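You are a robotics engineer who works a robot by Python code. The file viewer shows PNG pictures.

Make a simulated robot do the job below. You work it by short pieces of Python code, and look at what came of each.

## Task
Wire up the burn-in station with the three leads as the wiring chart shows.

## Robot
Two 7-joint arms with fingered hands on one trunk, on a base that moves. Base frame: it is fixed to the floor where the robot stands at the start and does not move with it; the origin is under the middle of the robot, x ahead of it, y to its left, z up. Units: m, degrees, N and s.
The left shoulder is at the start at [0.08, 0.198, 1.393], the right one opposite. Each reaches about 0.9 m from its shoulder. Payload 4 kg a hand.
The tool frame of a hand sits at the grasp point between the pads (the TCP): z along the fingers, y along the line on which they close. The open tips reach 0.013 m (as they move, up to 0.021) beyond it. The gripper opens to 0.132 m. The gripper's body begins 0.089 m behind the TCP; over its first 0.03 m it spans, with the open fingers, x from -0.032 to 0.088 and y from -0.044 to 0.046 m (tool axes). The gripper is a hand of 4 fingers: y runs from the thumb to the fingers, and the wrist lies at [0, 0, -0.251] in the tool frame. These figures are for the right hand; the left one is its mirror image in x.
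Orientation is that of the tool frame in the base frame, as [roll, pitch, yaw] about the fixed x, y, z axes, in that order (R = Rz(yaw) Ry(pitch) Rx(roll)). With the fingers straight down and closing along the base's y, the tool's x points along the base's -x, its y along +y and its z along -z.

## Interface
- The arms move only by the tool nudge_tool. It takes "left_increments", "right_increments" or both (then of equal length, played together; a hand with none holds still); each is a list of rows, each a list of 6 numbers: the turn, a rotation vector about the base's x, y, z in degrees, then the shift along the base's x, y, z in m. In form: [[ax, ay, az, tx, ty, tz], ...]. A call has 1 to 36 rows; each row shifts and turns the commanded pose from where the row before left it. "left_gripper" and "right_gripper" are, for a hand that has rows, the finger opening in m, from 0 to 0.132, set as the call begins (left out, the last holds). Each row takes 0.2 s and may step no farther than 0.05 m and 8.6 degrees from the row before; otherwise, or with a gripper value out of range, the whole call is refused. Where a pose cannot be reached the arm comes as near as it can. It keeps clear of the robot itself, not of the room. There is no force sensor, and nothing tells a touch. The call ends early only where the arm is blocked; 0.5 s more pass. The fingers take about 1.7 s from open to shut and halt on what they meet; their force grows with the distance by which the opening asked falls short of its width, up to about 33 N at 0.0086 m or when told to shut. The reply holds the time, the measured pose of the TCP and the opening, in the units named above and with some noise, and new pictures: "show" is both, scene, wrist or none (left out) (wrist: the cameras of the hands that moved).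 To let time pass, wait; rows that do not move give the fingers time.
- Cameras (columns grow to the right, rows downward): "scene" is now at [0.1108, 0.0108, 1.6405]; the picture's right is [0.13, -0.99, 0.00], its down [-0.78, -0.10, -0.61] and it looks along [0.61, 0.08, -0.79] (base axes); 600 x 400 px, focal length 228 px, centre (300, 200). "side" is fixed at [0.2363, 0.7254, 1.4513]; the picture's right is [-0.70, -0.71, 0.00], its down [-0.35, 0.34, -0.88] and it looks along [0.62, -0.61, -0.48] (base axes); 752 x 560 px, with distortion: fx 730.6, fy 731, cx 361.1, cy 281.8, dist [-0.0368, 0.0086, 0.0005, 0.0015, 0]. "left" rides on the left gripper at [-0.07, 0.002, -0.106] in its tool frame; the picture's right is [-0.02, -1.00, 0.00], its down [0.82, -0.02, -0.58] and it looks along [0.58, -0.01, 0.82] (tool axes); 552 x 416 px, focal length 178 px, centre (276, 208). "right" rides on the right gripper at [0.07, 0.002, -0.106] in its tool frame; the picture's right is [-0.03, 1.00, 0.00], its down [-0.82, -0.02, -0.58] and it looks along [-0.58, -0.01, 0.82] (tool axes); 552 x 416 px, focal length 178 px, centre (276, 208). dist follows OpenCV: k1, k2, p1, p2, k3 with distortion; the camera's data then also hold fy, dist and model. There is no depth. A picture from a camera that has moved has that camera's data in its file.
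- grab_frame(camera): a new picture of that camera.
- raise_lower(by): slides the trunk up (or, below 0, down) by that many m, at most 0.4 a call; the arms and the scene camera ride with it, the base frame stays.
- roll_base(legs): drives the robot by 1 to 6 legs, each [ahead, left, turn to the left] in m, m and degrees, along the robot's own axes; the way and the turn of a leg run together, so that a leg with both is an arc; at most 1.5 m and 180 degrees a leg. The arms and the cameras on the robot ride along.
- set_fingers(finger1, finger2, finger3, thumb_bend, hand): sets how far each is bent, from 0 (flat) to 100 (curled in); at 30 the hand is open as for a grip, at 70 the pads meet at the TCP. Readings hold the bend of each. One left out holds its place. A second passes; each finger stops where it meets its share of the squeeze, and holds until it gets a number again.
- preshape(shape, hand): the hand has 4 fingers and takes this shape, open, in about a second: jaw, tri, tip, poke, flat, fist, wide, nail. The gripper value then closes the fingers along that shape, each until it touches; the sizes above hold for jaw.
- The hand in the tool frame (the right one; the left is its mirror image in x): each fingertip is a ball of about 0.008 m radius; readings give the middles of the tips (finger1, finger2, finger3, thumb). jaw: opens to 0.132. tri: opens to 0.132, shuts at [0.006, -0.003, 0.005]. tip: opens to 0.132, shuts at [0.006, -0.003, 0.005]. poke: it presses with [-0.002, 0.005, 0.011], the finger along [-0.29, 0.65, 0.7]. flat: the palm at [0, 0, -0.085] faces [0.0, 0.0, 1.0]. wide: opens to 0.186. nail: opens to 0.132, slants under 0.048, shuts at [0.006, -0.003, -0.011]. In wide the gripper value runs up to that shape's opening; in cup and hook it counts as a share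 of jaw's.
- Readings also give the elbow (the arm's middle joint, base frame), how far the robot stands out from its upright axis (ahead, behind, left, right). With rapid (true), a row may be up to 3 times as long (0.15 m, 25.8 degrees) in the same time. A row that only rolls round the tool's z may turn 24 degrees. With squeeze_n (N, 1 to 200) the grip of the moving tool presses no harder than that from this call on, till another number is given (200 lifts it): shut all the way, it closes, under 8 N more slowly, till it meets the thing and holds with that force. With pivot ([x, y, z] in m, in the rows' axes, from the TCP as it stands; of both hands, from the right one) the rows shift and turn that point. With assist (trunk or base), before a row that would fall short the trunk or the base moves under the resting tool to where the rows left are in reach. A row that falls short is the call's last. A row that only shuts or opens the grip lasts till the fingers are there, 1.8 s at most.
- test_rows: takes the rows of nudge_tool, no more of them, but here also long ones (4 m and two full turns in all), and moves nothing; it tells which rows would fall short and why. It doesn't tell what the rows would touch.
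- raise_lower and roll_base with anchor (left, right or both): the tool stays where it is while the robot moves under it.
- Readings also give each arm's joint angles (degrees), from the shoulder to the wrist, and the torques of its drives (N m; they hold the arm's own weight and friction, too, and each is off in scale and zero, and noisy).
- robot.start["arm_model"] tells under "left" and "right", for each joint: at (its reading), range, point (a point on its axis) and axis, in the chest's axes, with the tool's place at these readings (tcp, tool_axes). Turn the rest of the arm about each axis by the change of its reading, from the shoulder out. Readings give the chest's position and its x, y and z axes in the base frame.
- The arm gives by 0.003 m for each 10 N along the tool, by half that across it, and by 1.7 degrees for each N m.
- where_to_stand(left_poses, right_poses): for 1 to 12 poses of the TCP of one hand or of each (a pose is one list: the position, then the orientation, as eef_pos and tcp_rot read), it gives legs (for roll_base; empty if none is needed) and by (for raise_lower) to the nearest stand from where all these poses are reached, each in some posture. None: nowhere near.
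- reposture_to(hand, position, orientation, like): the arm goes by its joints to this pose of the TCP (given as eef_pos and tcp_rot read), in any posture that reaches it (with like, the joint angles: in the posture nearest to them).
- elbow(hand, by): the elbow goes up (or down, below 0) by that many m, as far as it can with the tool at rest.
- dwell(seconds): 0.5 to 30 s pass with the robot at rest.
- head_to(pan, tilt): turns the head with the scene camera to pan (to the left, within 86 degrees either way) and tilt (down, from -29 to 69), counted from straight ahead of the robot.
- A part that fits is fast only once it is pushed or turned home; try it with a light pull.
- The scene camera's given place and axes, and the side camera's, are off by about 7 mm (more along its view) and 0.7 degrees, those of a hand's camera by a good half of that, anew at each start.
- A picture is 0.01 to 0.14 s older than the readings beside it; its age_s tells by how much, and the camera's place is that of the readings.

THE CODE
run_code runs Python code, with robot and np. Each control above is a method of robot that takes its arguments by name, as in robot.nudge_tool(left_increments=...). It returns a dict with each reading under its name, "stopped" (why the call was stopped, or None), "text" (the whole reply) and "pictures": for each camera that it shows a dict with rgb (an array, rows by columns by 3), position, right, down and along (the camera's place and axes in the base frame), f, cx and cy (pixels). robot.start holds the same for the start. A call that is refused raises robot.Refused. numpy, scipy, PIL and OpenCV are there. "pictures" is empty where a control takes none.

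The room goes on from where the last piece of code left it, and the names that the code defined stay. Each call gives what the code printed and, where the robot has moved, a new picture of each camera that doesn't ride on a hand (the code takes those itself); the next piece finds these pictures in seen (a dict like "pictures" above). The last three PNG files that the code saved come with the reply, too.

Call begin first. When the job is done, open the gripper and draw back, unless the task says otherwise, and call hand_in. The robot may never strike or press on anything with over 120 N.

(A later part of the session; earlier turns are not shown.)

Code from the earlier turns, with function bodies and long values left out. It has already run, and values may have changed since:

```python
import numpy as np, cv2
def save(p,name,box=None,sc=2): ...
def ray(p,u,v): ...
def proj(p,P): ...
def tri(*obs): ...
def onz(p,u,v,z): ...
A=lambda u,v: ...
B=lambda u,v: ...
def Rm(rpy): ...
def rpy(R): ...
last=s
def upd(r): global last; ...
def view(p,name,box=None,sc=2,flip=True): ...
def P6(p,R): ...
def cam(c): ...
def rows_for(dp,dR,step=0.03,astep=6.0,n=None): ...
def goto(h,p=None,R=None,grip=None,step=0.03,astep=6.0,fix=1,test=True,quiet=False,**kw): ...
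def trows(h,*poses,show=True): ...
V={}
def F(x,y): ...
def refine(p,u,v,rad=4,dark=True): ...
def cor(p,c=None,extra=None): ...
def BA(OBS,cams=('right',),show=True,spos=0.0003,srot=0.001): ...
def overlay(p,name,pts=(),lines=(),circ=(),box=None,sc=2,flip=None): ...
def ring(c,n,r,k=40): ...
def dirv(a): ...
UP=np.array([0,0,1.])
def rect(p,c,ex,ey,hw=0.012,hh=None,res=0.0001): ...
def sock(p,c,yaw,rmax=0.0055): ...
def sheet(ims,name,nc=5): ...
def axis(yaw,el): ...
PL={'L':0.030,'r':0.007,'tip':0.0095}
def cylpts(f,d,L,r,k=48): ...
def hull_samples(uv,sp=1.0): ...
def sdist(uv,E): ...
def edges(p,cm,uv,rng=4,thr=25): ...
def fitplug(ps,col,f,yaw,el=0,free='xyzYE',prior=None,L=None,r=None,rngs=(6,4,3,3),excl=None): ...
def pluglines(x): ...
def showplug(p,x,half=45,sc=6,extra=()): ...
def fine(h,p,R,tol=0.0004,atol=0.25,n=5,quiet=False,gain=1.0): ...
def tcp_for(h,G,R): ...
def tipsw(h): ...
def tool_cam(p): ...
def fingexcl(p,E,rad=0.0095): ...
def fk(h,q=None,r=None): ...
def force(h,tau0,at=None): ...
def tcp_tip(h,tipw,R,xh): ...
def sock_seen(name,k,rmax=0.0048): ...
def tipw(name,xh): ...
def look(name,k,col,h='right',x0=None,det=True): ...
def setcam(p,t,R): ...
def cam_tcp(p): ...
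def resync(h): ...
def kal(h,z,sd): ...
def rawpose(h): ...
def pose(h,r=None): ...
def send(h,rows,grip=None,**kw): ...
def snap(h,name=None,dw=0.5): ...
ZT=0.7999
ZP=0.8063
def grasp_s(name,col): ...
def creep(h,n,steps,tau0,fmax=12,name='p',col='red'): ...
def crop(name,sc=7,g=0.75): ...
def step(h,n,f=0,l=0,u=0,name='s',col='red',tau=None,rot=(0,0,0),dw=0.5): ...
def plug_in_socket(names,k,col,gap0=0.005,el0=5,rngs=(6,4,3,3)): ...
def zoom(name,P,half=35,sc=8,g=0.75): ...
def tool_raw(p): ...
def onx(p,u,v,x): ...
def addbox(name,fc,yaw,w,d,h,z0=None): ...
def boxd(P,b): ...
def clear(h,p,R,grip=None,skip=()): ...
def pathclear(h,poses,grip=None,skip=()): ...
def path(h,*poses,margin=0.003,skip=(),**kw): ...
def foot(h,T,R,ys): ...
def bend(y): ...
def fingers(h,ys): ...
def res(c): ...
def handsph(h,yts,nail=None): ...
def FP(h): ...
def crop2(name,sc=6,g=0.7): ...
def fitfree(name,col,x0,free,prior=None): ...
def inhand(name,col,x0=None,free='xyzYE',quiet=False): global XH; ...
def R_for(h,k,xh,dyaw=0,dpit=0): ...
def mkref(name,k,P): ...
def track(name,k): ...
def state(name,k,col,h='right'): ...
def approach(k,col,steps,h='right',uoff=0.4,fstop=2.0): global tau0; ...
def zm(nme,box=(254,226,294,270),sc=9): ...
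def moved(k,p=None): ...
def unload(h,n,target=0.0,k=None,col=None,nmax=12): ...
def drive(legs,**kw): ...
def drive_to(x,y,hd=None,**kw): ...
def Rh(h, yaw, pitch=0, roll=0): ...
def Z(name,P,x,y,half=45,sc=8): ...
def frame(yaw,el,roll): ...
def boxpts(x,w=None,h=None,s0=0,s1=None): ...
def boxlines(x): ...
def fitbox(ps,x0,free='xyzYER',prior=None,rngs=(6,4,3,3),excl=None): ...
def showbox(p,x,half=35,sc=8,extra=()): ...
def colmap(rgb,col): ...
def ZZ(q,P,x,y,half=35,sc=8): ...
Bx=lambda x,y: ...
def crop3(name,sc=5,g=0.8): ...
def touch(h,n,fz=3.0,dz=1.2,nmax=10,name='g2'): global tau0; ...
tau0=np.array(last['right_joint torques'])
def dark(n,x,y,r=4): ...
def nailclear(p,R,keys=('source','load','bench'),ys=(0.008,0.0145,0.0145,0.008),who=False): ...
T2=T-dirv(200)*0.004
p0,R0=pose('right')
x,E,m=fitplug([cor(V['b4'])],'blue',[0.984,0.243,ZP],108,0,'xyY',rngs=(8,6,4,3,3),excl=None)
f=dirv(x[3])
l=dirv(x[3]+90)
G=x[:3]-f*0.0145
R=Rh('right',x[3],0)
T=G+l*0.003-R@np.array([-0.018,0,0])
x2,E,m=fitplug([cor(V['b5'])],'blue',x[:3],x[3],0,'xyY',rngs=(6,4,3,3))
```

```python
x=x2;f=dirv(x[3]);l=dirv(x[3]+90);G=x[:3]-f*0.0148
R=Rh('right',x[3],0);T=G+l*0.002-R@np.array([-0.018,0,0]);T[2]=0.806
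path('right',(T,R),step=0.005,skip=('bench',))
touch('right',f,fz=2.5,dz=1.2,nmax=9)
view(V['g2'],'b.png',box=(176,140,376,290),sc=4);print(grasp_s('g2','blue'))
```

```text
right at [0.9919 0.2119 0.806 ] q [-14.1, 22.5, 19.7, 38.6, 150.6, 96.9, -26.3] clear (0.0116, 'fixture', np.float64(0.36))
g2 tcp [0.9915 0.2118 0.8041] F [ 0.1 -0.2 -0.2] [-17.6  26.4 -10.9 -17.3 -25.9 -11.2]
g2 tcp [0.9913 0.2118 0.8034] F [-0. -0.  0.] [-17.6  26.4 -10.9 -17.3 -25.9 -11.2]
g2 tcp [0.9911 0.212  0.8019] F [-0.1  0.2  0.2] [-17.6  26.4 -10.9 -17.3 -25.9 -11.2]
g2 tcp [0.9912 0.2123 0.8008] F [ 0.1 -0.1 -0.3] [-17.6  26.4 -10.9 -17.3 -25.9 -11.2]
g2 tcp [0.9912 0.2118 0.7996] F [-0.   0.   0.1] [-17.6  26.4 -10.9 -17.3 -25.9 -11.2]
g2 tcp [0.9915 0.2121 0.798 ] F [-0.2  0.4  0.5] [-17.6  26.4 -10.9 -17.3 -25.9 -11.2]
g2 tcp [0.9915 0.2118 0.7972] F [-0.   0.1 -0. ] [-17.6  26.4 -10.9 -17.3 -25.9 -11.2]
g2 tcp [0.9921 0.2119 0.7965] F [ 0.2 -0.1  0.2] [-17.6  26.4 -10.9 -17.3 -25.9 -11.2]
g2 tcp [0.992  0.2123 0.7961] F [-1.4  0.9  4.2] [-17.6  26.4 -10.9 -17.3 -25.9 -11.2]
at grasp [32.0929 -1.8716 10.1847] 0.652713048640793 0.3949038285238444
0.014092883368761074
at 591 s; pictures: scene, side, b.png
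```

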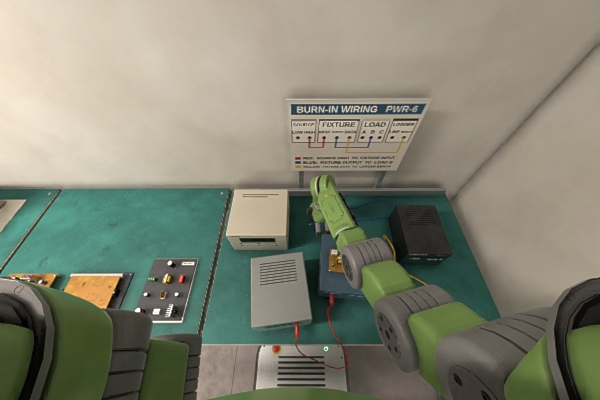

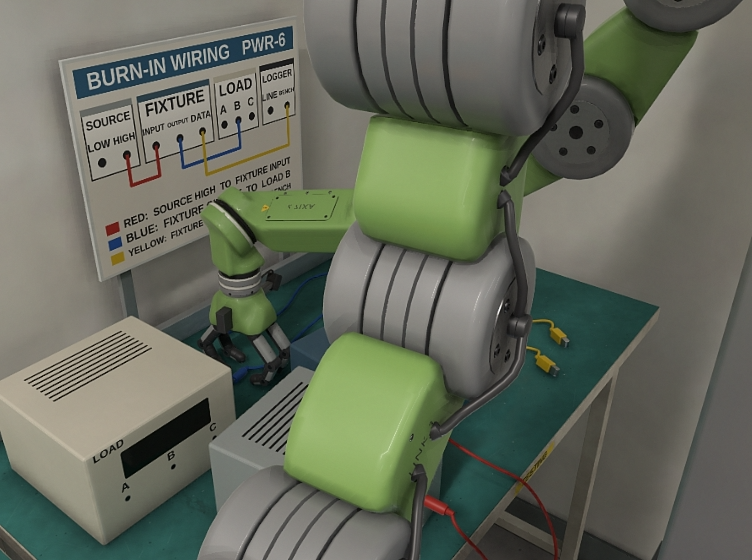

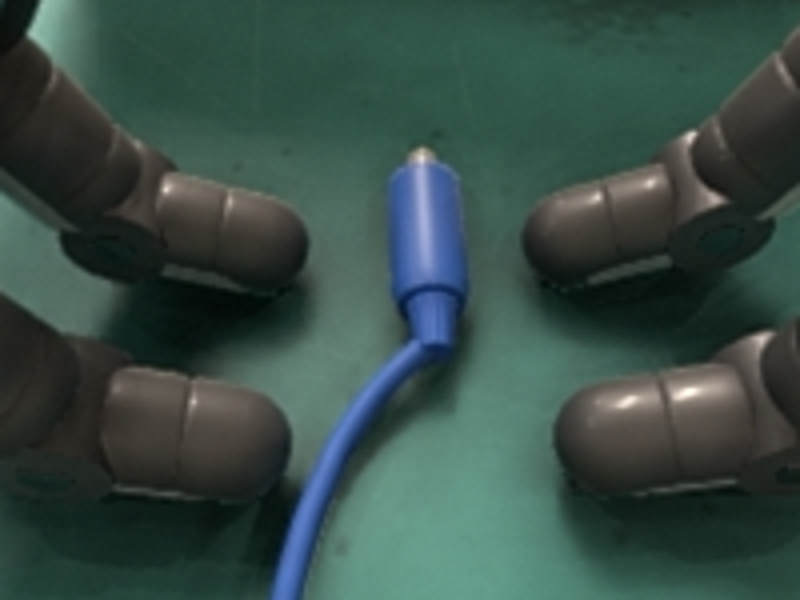

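```python
step('right',f,-0.7,0,0.3,'s',col=None);SG=grasp_s('s','blue')
send('right',[[0]*6]*9,grip=0.0,squeeze_n=12);snap('right','c1');print(last['right_fingertips'],last['right_grip_width'])
send('right',[[0]*6]*5,grip=0.0,squeeze_n=25);snap('right','c2');print(last['right_fingertips'],last['right_grip_width'])
p0,R0=pose('right');send('right',rows_for(UP*0.024,[0,0,0],step=0.006));snap('right','c3');print(last['right_fingertips'])
PL.update(L=0.0257,r=0.0062)
xh,im=inhand('c3','blue',np.array([0.018+SG,0,0.009,0,-3,0.0257,0.0062]))
sheet([crop3(k) for k in('c1','c2','c3')],'a.png',nc=3);save(im,'b.png',sc=1)
```

```text
s tcp [0.9922 0.2122 0.7968] F [-0.8  2.2  6.1] [-17.6  26.4 -10.9 -17.3 -25.9 -11.2]
at grasp [32.5083 -1.7686  9.4945] 0.4687717128116234 0.2941466722589041
[[0.0182, 0.006, -0.0111], [-0.0181, 0.0118, -0.0125], [-0.0184, -0.0129, -0.012], [0.0183, -0.0076, -0.0112]] 0.0037
[[0.018, 0.005, -0.0111], [-0.0177, 0.011, -0.0128], [-0.0179, -0.0118, -0.0114], [0.0183, -0.0076, -0.0112]] 0.0022
[[0.018, 0.005, -0.0111], [-0.0177, 0.011, -0.0128], [-0.0179, -0.0118, -0.0114], [0.0188, -0.0079, -0.0102]]
c3 pinch mm [18.  -0.8 10.6] yaw,el [14.8  2.8] res 0.21 51 tip [41.2  5.4 11.8]
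at 598 s; pictures: scene, side, a.png, b.png
```

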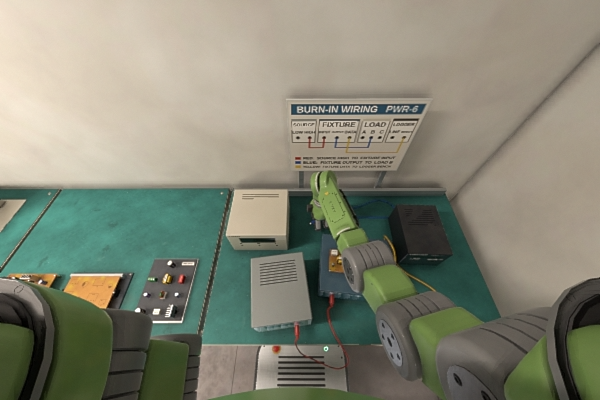

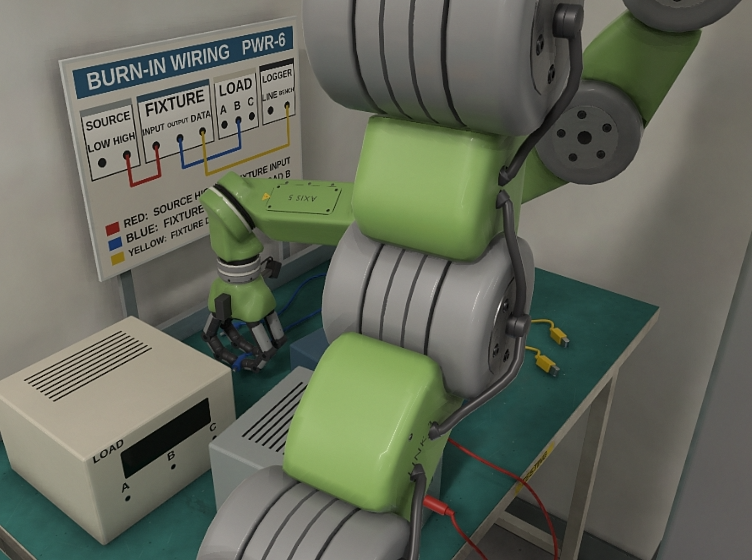

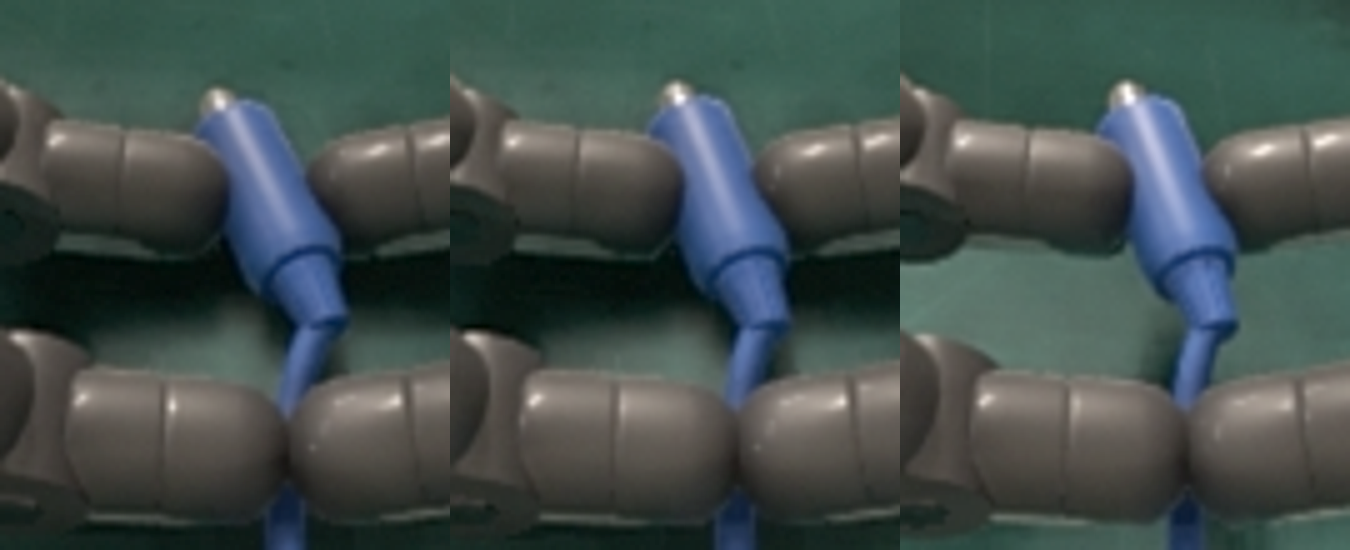

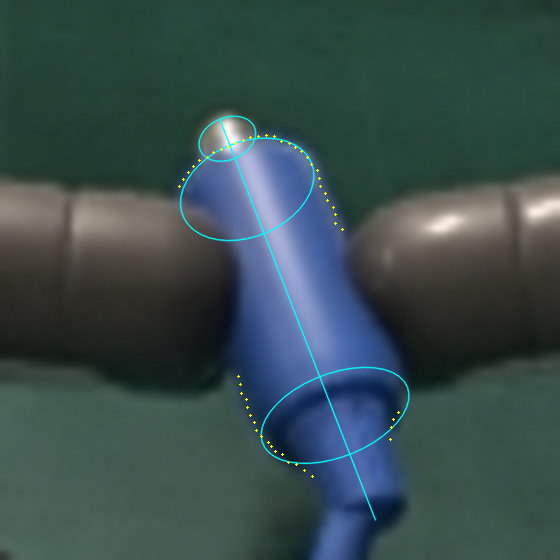

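```python
p0,R0=pose('right');send('right',rows_for([0,0,0.8165-p0[2]],[0,0,0],step=0.004))
r=upd(robot.set_fingers(finger1=60,thumb_bend=66,hand='right'));snap('right','c4',1.0);print(last['right_fingertips'],last['right_bend'],last['right_shape'])
xh,im=inhand('c4','blue')
view(V['c4'],'a.png',box=(176,140,376,290),sc=4);save(im,'b.png',sc=1)
```

```text
[[0.0173, 0.0193, 0.0009], [-0.018, 0.0111, -0.0115], [-0.0179, -0.0118, -0.0114], [0.0194, -0.007, -0.002]] [65.0, 73.0, 73.0, 67.0] fingers
c4 pinch mm [18.  -0.4  9.6] yaw,el [12.1  2.9] res 0.21 48 tip [41.4  4.6 10.8]
at 601 s; pictures: scene, side, a.png, b.png
```

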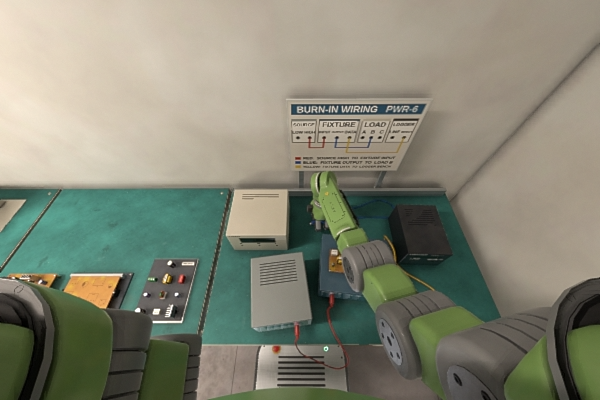

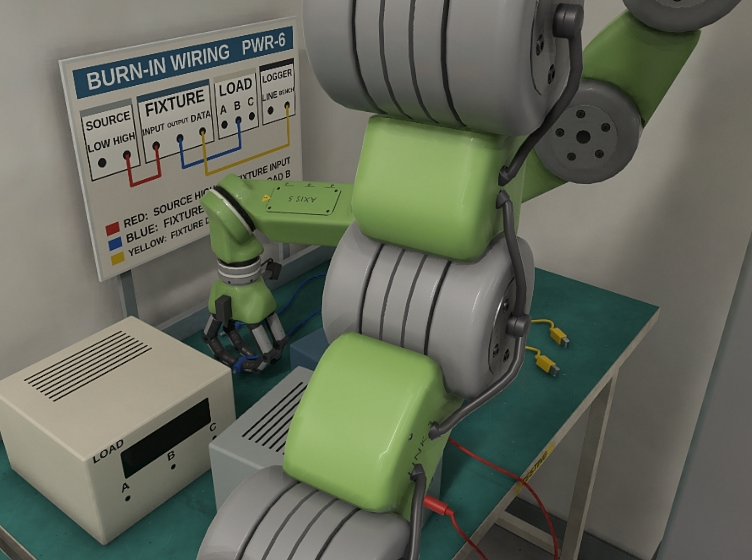

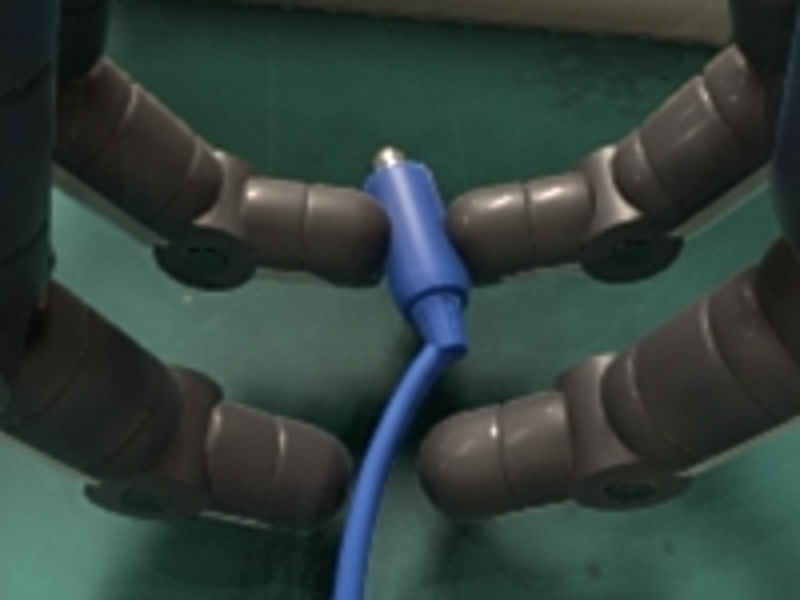

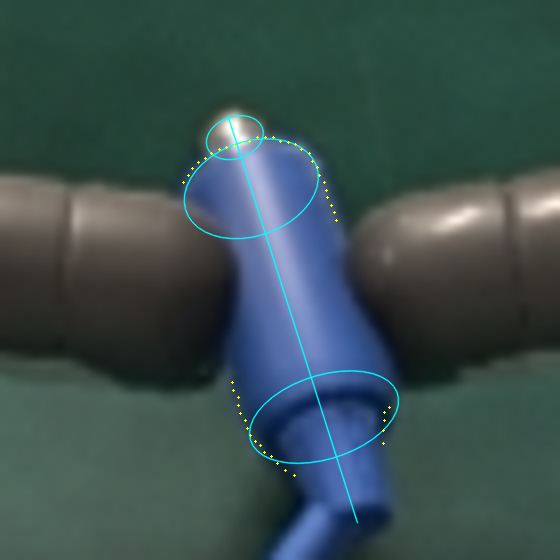

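```python
send('right',[[0]*6]*6,grip=0.0,squeeze_n=20);print(last['right_fingertips'])
p0,R0=pose('right');Gw=p0+R0@FP('right')
R=Rh('right',94,0);T=Gw-R@FP('right');T[2]=0.800
path('right',(T,R),step=0.004,astep=3,skip=('bench',))
touch('right',dirv(94),fz=1.5,dz=1.0,nmax=6)
send('right',[[0]*6]*8,grip=0.036)
p0,R0=pose('right');send('right',rows_for(UP*0.03,[0,0,0],step=0.006))
snap('right','b6');view(V['b6'],'a.png',box=(176,140,376,290),sc=4)
x,E,m=fitplug([cor(V['b6'])],'blue',x[:3],x[3],0,'xyY',rngs=(8,6,4,3,3));print(x,m);save(showplug(cor(V['b6']),x,35,8),'b.png',sc=1)
```

```text
[[0.0185, 0.021, -0.0114], [-0.0176, 0.013, -0.0107], [-0.0179, -0.0134, -0.0101], [0.0189, -0.006, -0.0113]]
right at [0.9878 0.2108 0.8001] q [-14.3, 22.0, 18.6, 40.2, 150.3, 96.9, -12.0] clear (0.0121, 'fixture', np.float64(1.0))
g2 tcp [0.9879 0.2109 0.799 ] F [ 0.2 -0.1 -0.1] [-18.4  10.9  -9.9 -16.8 -10.8 -11. ]
g2 tcp [0.9878 0.211  0.7985] F [ 0.4 -0.   2.3] [-18.    9.9 -10.7 -16.8 -10.8 -11. ]
[ 0.9745  0.2395  0.8063 86.4506  0.      0.0257  0.0062] 0.2071267341955263
at 612 s; pictures: scene, side, a.png, b.png
```

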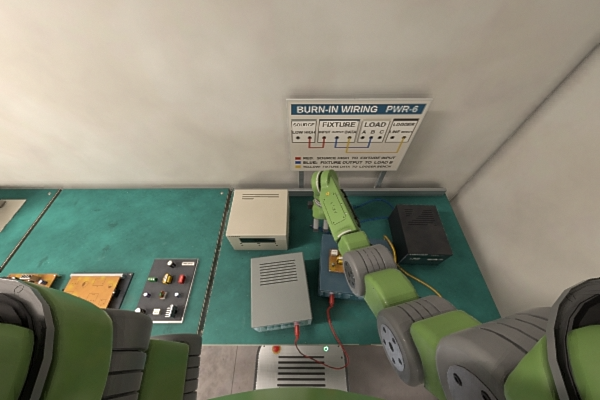

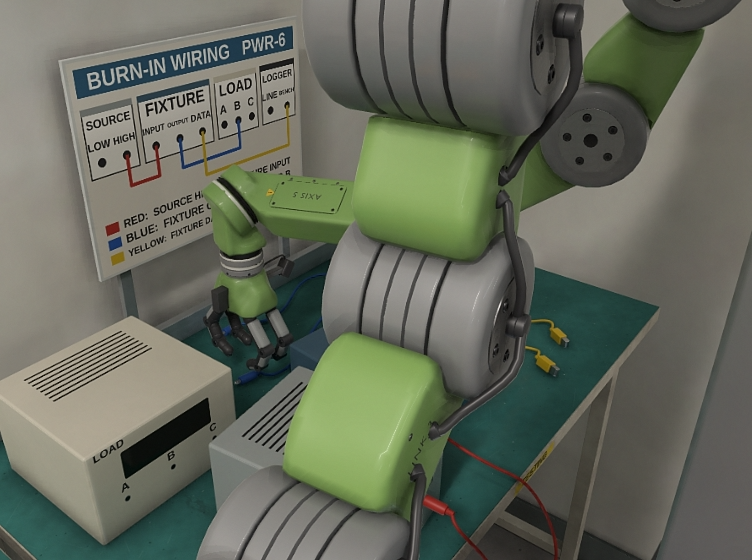

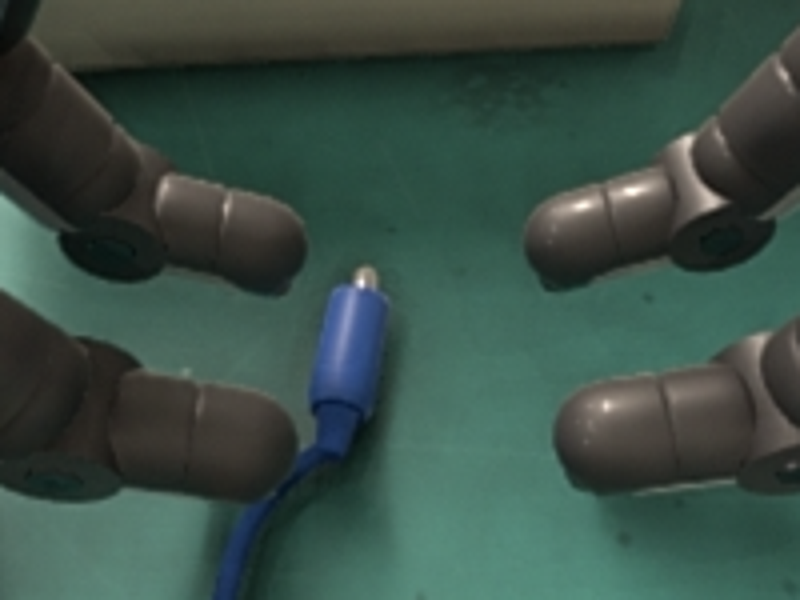

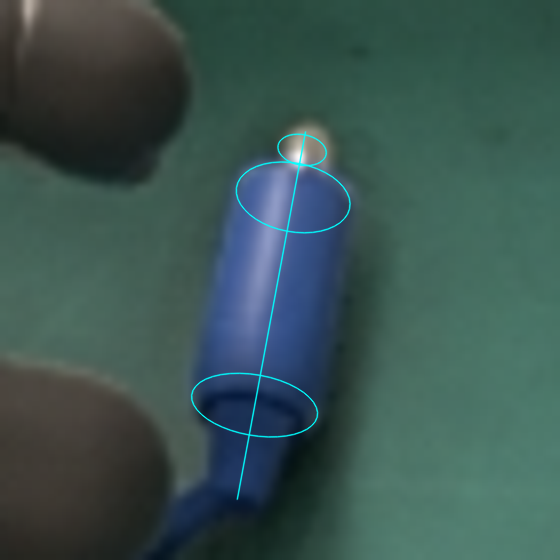

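```python
PL.update(L=0.0263,r=0.0064)
x,E,m=fitplug([cor(V['b6'])],'blue',x[:3],x[3],0,'xyY',rngs=(4,3,3));print(x,m)
f=dirv(x[3]);l=dirv(x[3]+90);G=x[:3]-f*0.0165
R=Rh('right',92,-8);Gt=G-l*0.0085;Gt[2]=0.7963+0.011+0.001;T=Gt-R@FP('right')
print(clear('right',T,R))
path('right',(T+UP*0.03,R),step=0.008,margin=0.001)
path('right',(T+UP*0.012,R),step=0.004,margin=0.000)
view(snap('right','t'),'a.png',box=(176,140,376,290),sc=4)
```

```text
[ 0.9745  0.2395  0.8063 86.5464  0.      0.0263  0.0064] 0.15245140914376765
{'fixture': 0.004488945832453307, 'boards': 0.058921587245975834, 'source': 0.10594116113893745, 'load': 0.05919463610527794, 'logger': 0.19959249904218773, 'chart': 0.10800516621399825, 'rail': 0.0890945645972163, 'bench': 0.00039999999999998023}
right at [0.9829 0.2034 0.83  ] q [-17.4, 19.8, 23.7, 41.5, 138.6, 106.6, -10.7] clear (0.0045, 'fixture', np.float64(1.0))
right at [0.9829 0.2034 0.811 ] q [-17.6, 22.1, 19.9, 39.5, 140.8, 102.0, -8.0] clear (0.0045, 'fixture', np.float64(1.0))
at 614 s; pictures: scene, side, a.png
```

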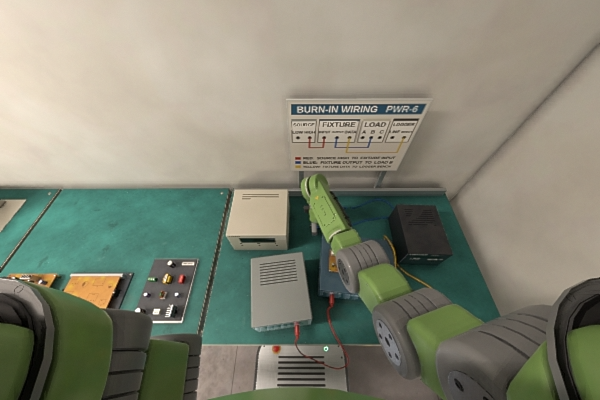

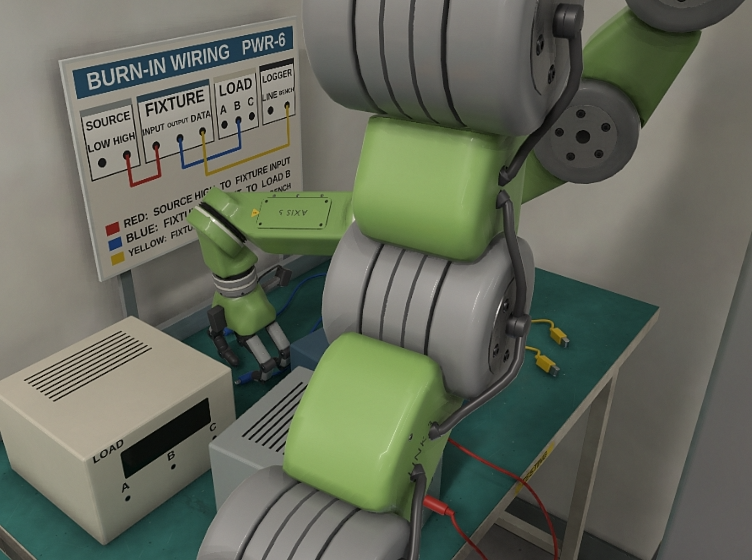

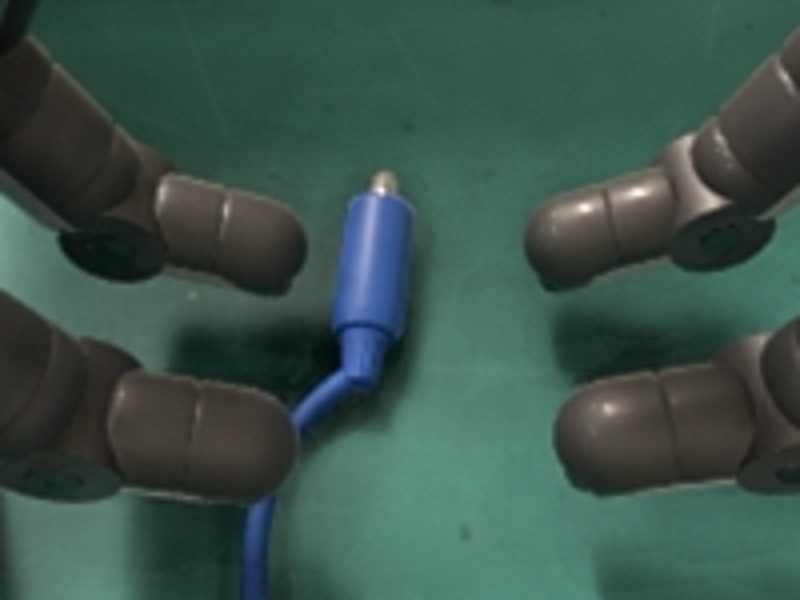

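```python
T[2]=0.8005;path('right',(T,R),step=0.003,margin=0.0,skip=('bench',))
path('right',(T-dirv(182)*0.017,R),step=0.003,margin=0.0,skip=('bench',))
view(snap('right','t'),'a.png',box=(176,140,376,290),sc=4)
path('right',(T-dirv(182)*0.011,R),(T-dirv(182)*0.011+UP*0.012,R),step=0.003,margin=0.0,skip=('bench',))
view(snap('right','b7'),'b.png',box=(176,140,376,290),sc=4)
x,E,m=fitplug([cor(V['b7'])],'blue',x[:3]+[0.014,0,0],x[3],0,'xyY',rngs=(10,8,6,4,3,3));print(x,m);save(showplug(cor(V['b7']),x,35,8),'c.png',sc=1)
```

```text
right at [0.9822 0.2025 0.8007] q [-17.3, 23.9, 17.8, 37.9, 142.1, 99.8, -6.8] clear (0.0045, 'fixture', np.float64(1.0))
right at [0.9992 0.2039 0.8005] q [-16.6, 30.9, 12.8, 32.8, 143.9, 95.5, -5.3] clear (0.0055, 'fixture', np.float64(0.07))
right at [0.9934 0.2041 0.8119] q [-17.2, 25.8, 17.6, 36.9, 141.5, 100.0, -7.3] clear (0.0155, 'fixture', np.float64(2.0))
[ 0.9866  0.241   0.8063 90.3468  0.      0.0263  0.0064] 0.13214809078863254
at 620 s; pictures: scene, side, a.png, b.png, c.png
```

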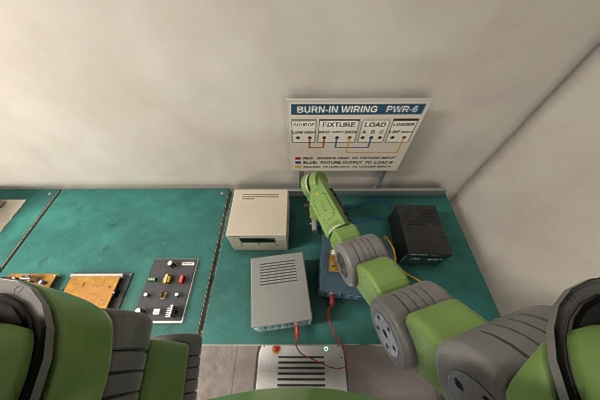

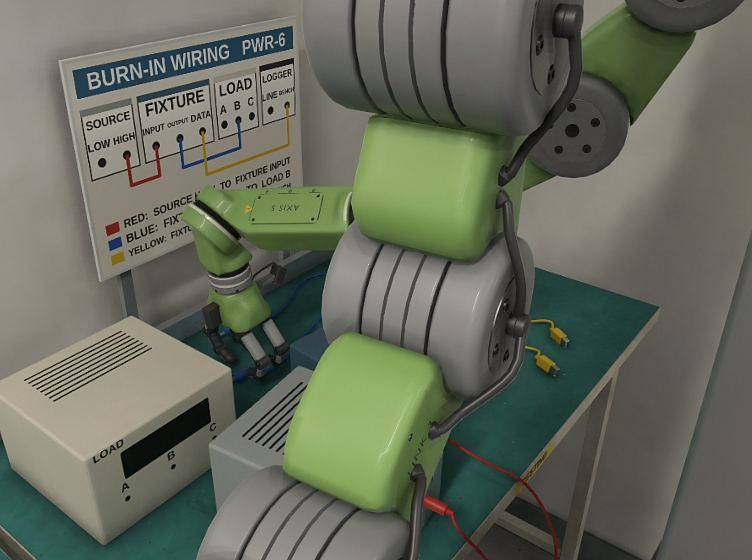

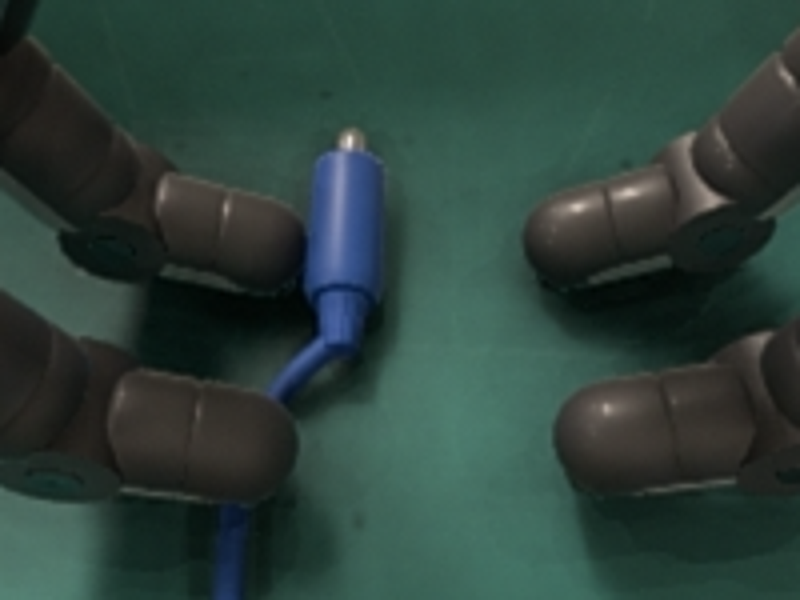

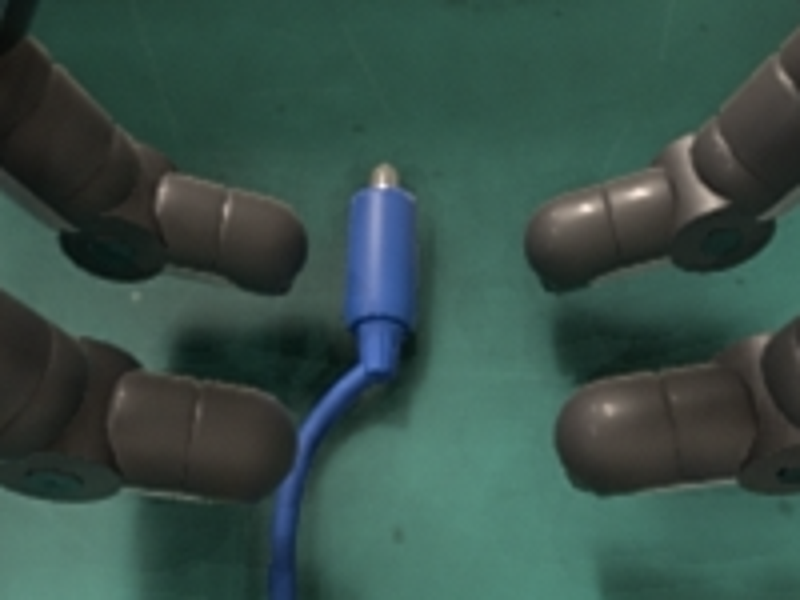

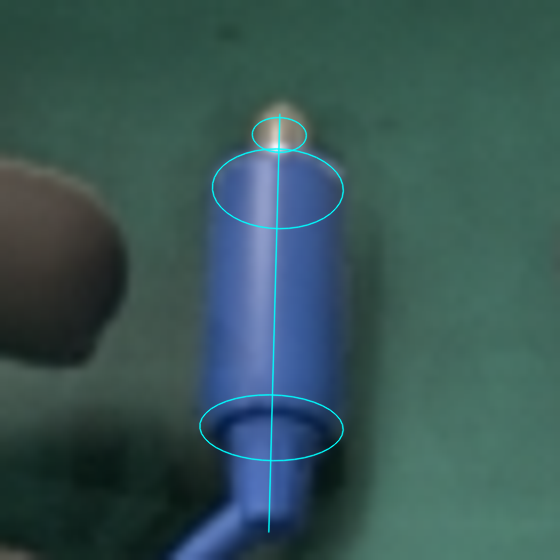

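```python
p0,R0=pose('right');send('right',rows_for(UP*0.008,[0,0,0],step=0.004),grip=0.018);send('right',[[0]*6]*4)
f=dirv(x[3]);l=dirv(x[3]+90);G=x[:3]-f*0.0148
R=Rh('right',92.5,-2.5);Gt=G.copy();Gt[2]=0.7963+0.011;T=Gt-R@FP('right')
path('right',(T+UP*0.02,R),step=0.004,astep=2,margin=0.001)
snap('right','b8');x,E,m=fitplug([cor(V['b8'])],'blue',x[:3],x[3],0,'xyY',rngs=(4,3,3),excl=fingexcl);print(x,m,last['right_fingertips'])
f=dirv(x[3]);G=x[:3]-f*0.0148;Gt=G.copy();Gt[2]=0.7963+0.011;T=Gt-R@FP('right')
path('right',(T+UP*0.009,R),step=0.003,astep=2,margin=0.001,skip=('bench',))
view(snap('right','b9'),'a.png',box=(176,140,376,290),sc=4);grasp_s('b9','blue')
```

```text
right at [0.9874 0.2077 0.8178] q [-15.2, 20.2, 21.6, 42.1, 145.7, 102.3, -11.6] clear (0.0128, 'fixture', np.float64(1.0))
[ 0.9869  0.2412  0.8063 91.0102  0.      0.0263  0.0064] 0.3351752569657265 [[0.0176, 0.0169, -0.0107], [-0.0181, 0.017, -0.0111], [-0.018, -0.0165, -0.0106], [0.0192, -0.0164, -0.0116]]
right at [0.9881 0.2079 0.8066] q [-15.0, 21.2, 19.5, 41.3, 147.5, 99.0, -10.2] clear (0.013, 'fixture', np.float64(0.07))
at grasp [34.3809 -0.4005 -0.2662] -1.933486048177711 0.1698973031147375
at 625 s; pictures: scene, side, a.png
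```

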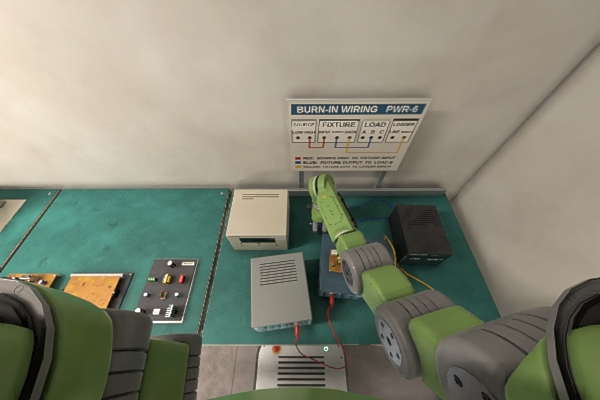

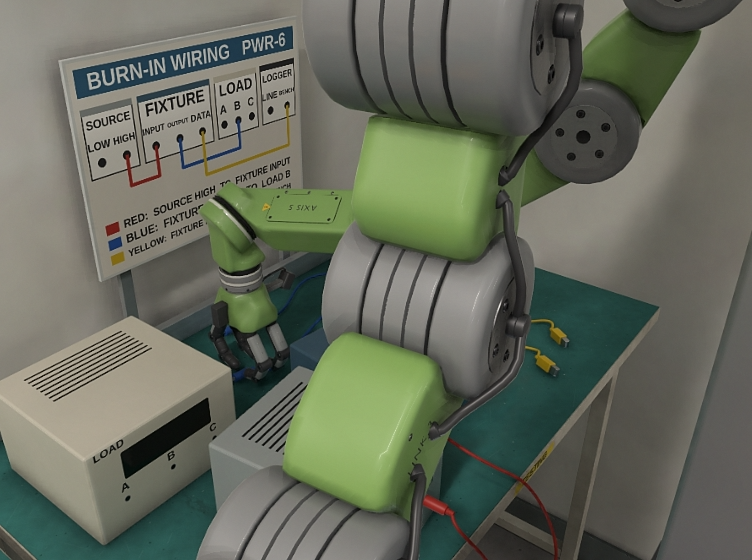

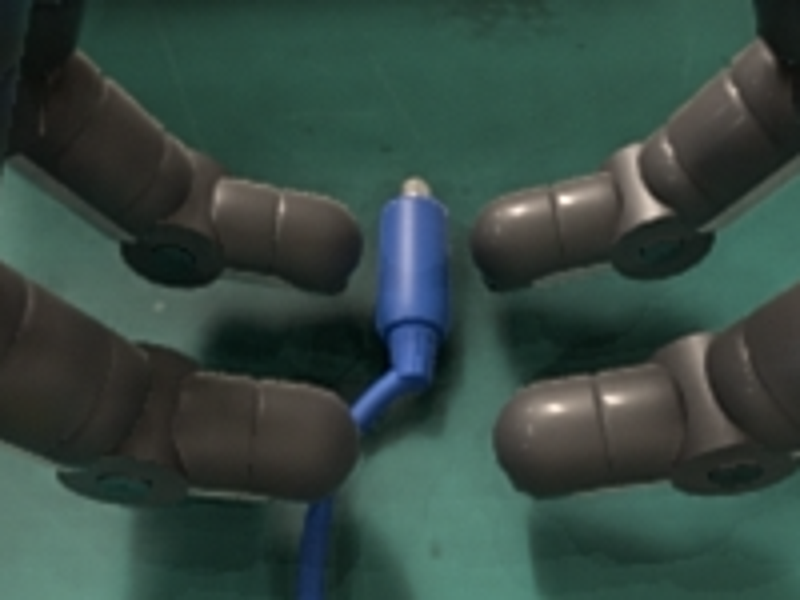

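```python
path('right',(T+UP*0.004,R),step=0.002,astep=2,margin=0.001,skip=('bench',))
touch('right',f,fz=3.0,dz=1.0,nmax=8)
view(V['g2'],'b.png',box=(176,140,376,290),sc=4)
def s_world(name,col,x0):
    x,E,m=fitplug([cor(V[name])],col,x0[:3],x0[3],0,'xyY',rngs=(4,3,3),excl=fingexcl)
    t,R=V[name]['tcp'];mid=t+R@V[name]['tips'][1:3].mean(0);f=dirv(x[3])
    print('plug',x[:4],'s',(x[:3]-mid)@f,'lat',(x[:3]-f*0.015-mid)@dirv(x[3]+90),'z',x[2]-mid[2],m);return (x[:3]-mid)@f
SG=s_world('g2','blue',x)
```

```text
right at [0.9875 0.2078 0.801 ] q [-15.3, 23.5, 17.6, 39.1, 147.7, 97.7, -9.2] clear (0.0126, 'fixture', np.float64(0.07))
g2 tcp [0.9875 0.2079 0.7994] F [0.4 0.4 0.7] [-18.1  17.  -11.1 -18.  -16.5 -10.6]
g2 tcp [0.9877 0.2077 0.7984] F [1.2 1.  2.3] [-18.1  17.  -11.1 -18.  -16.5 -10.6]
g2 tcp [0.9877 0.2076 0.7979] F [1.2 1.  2.3] [-18.1  17.  -11.1 -18.  -16.5 -10.6]
g2 tcp [0.9877 0.2076 0.7976] F [0.2 1.1 4.1] [-18.1  17.  -11.1 -18.  -16.5 -10.6]
plug [ 0.9849  0.2398  0.8063 91.687 ] s 0.013722171990912056 lat 0.001458624744773178 z -0.0011571971907096135 0.3000529804435814
at 630 s; pictures: scene, side, b.png
```

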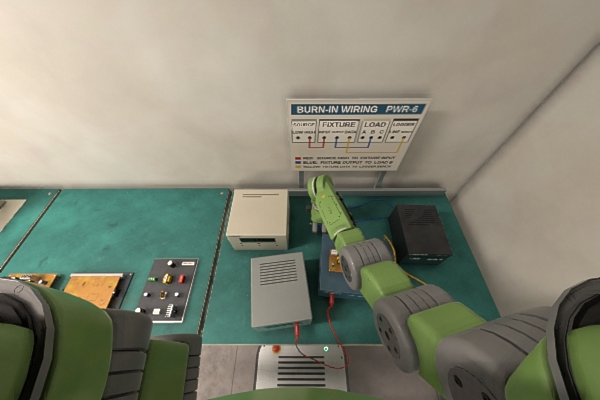

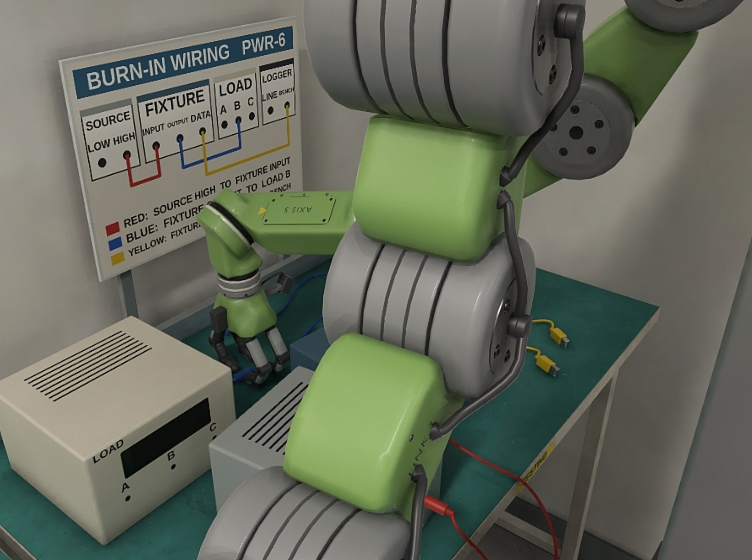

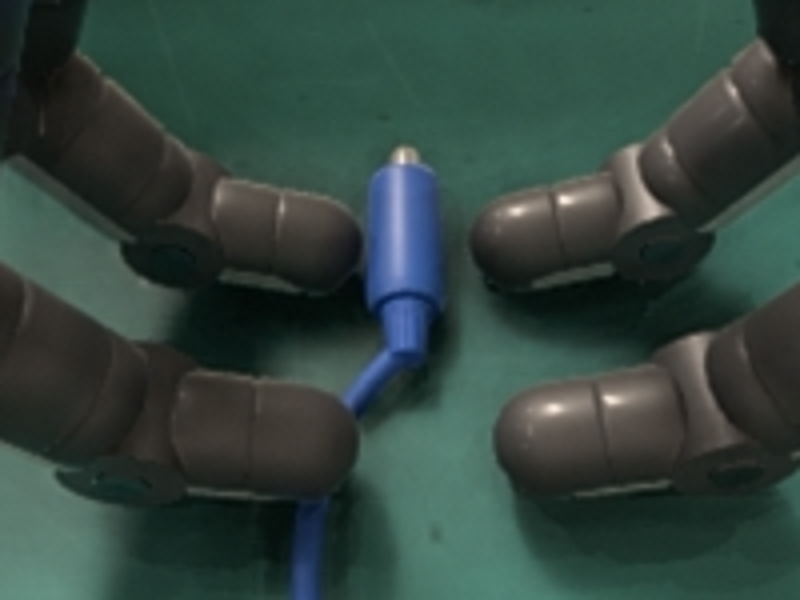

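```python
step('right',f,-0.6,0,-0.4,'s',col=None);SG=s_world('s','blue',x)
send('right',[[0]*6]*7,grip=0.0,squeeze_n=12);snap('right','c1');print(last['right_fingertips'],last['right_grip_width'])
send('right',[[0]*6]*5,grip=0.0,squeeze_n=25);snap('right','c2');print(last['right_fingertips'],last['right_grip_width'])
p0,R0=pose('right');send('right',rows_for(UP*0.020,[0,0,0],step=0.005));snap('right','c3');print(last['right_fingertips'])
PL.update(L=0.0257,r=0.0062)
xh,im=inhand('c3','blue',np.array([0.018+SG,0,0.009,0,0,0.0257,0.0062]))
sheet([crop3(k) for k in('c1','c2','c3')],'a.png',nc=3);save(im,'b.png',sc=1)
```

```text
s tcp [0.9877 0.2073 0.7977] F [-0.6  1.8  6.2] [-18.1  17.  -11.1 -18.  -16.5 -10.6]
plug [ 0.985   0.2396  0.8063 91.604 ] s 0.013805274951257683 lat 0.0014367230202310258 z -0.0012511898567409974 0.2666174694072794
[[0.0176, 0.0109, -0.0142], [-0.0177, 0.0113, -0.012], [-0.0179, -0.0119, -0.0118], [0.0192, 0.0006, -0.0132]] 0.0004
[[0.0176, 0.0112, -0.0129], [-0.0177, 0.0113, -0.012], [-0.0183, -0.0108, -0.012], [0.0189, 0.001, -0.0131]] 0.0002
[[0.0176, 0.0112, -0.0129], [-0.0177, 0.0113, -0.012], [-0.0183, -0.0108, -0.012], [0.0189, 0.001, -0.0131]]
c3 pinch mm [18.   0.1 12.7] yaw,el [ 1.2 -0.8] res 0.15 50 tip [41.3  0.6 12.3]
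at 638 s; pictures: scene, side, a.png, b.png
```

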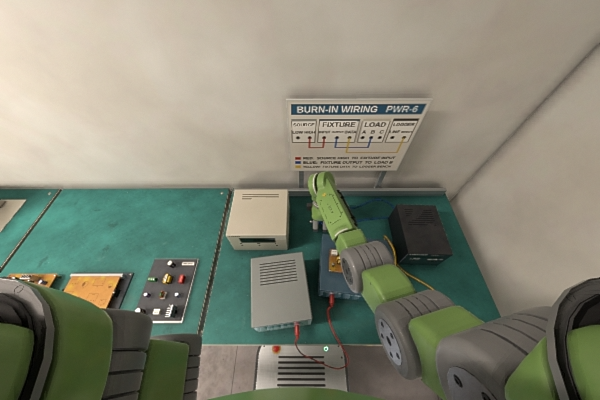

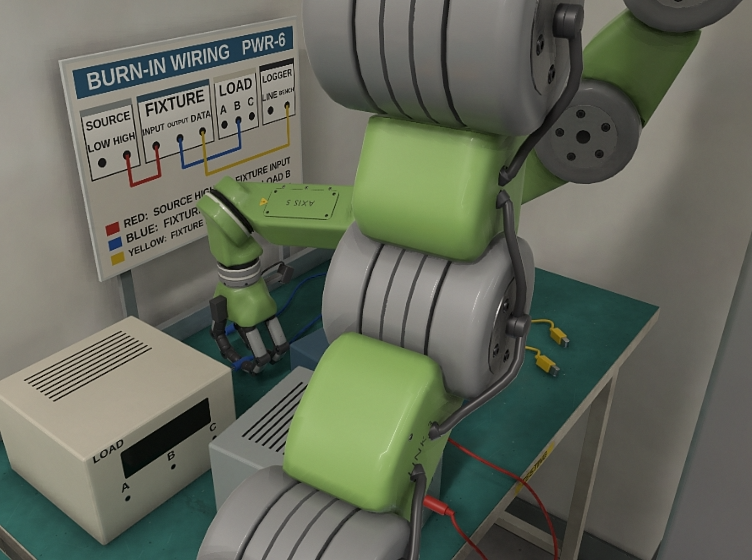

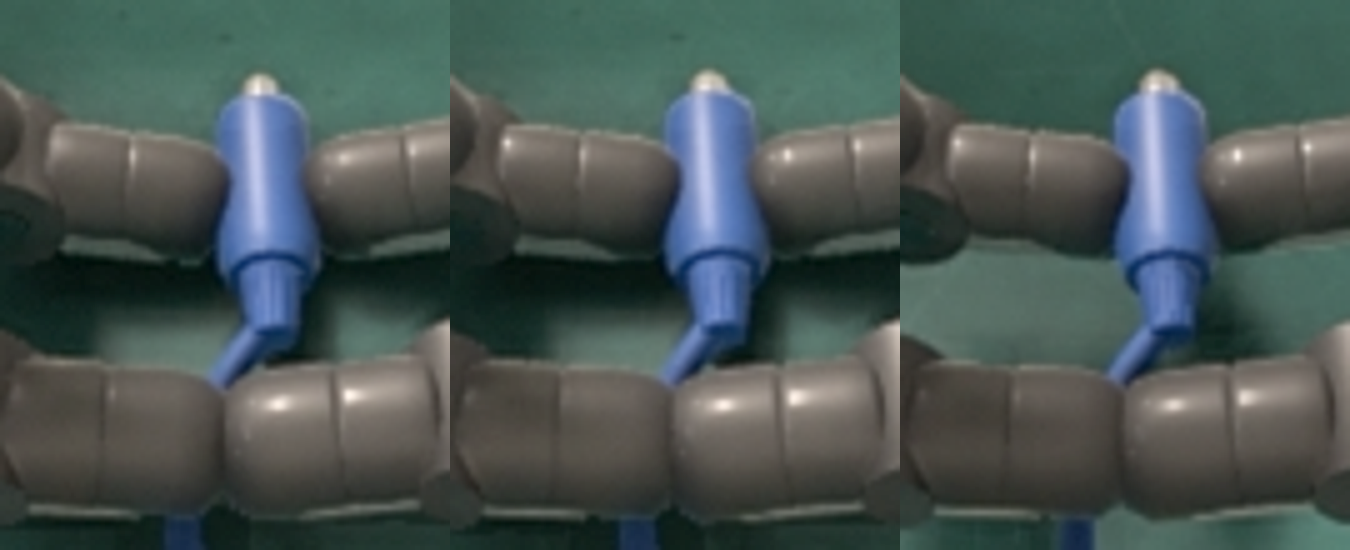

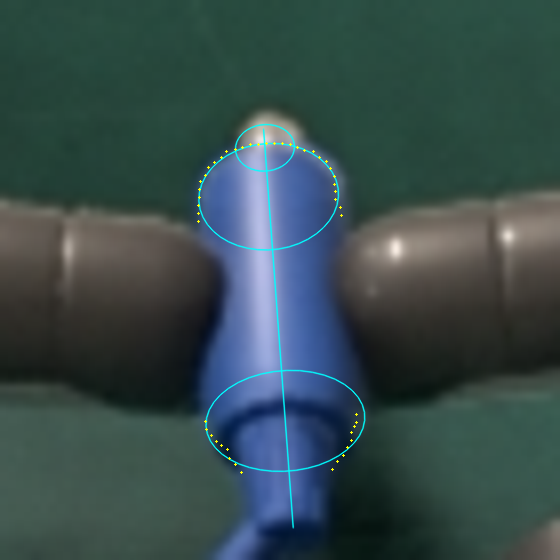

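```python
path('right',((0.97,0.225,0.88),Rh('right',90)),((0.92,0.255,0.945),Rh('right',80)),step=0.012,astep=3)
view(snap('right','t'),'a.png');inhand('t','blue')
path('right',((0.83,0.33,0.955),Rh('right',60)),step=0.012,astep=3)
view(snap('right','t'),'b.png');inhand('t','blue')
```

```text
right at [0.9189 0.2539 0.9446] q [-22.3, 0.1, 47.2, 60.1, 128.9, 136.4, -11.8] clear (0.0091, 'fixture', np.float64(0.43))
t pinch mm [18.   0.1 12.6] yaw,el [ 1.1 -0.6] res 0.14 51 tip [41.3  0.5 12.4]
right at [0.8304 0.33   0.9554] q [-37.5, -3.8, 47.0, 68.3, 122.3, 144.9, 17.4] clear (0.0265, 'load', np.float64(0.57))
t pinch mm [18.   0.2 12.7] yaw,el [ 0.3 -3.1] res 0.24 48 tip [41.3  0.4 11.4]
at 645 s; pictures: scene, side, a.png, b.png
```

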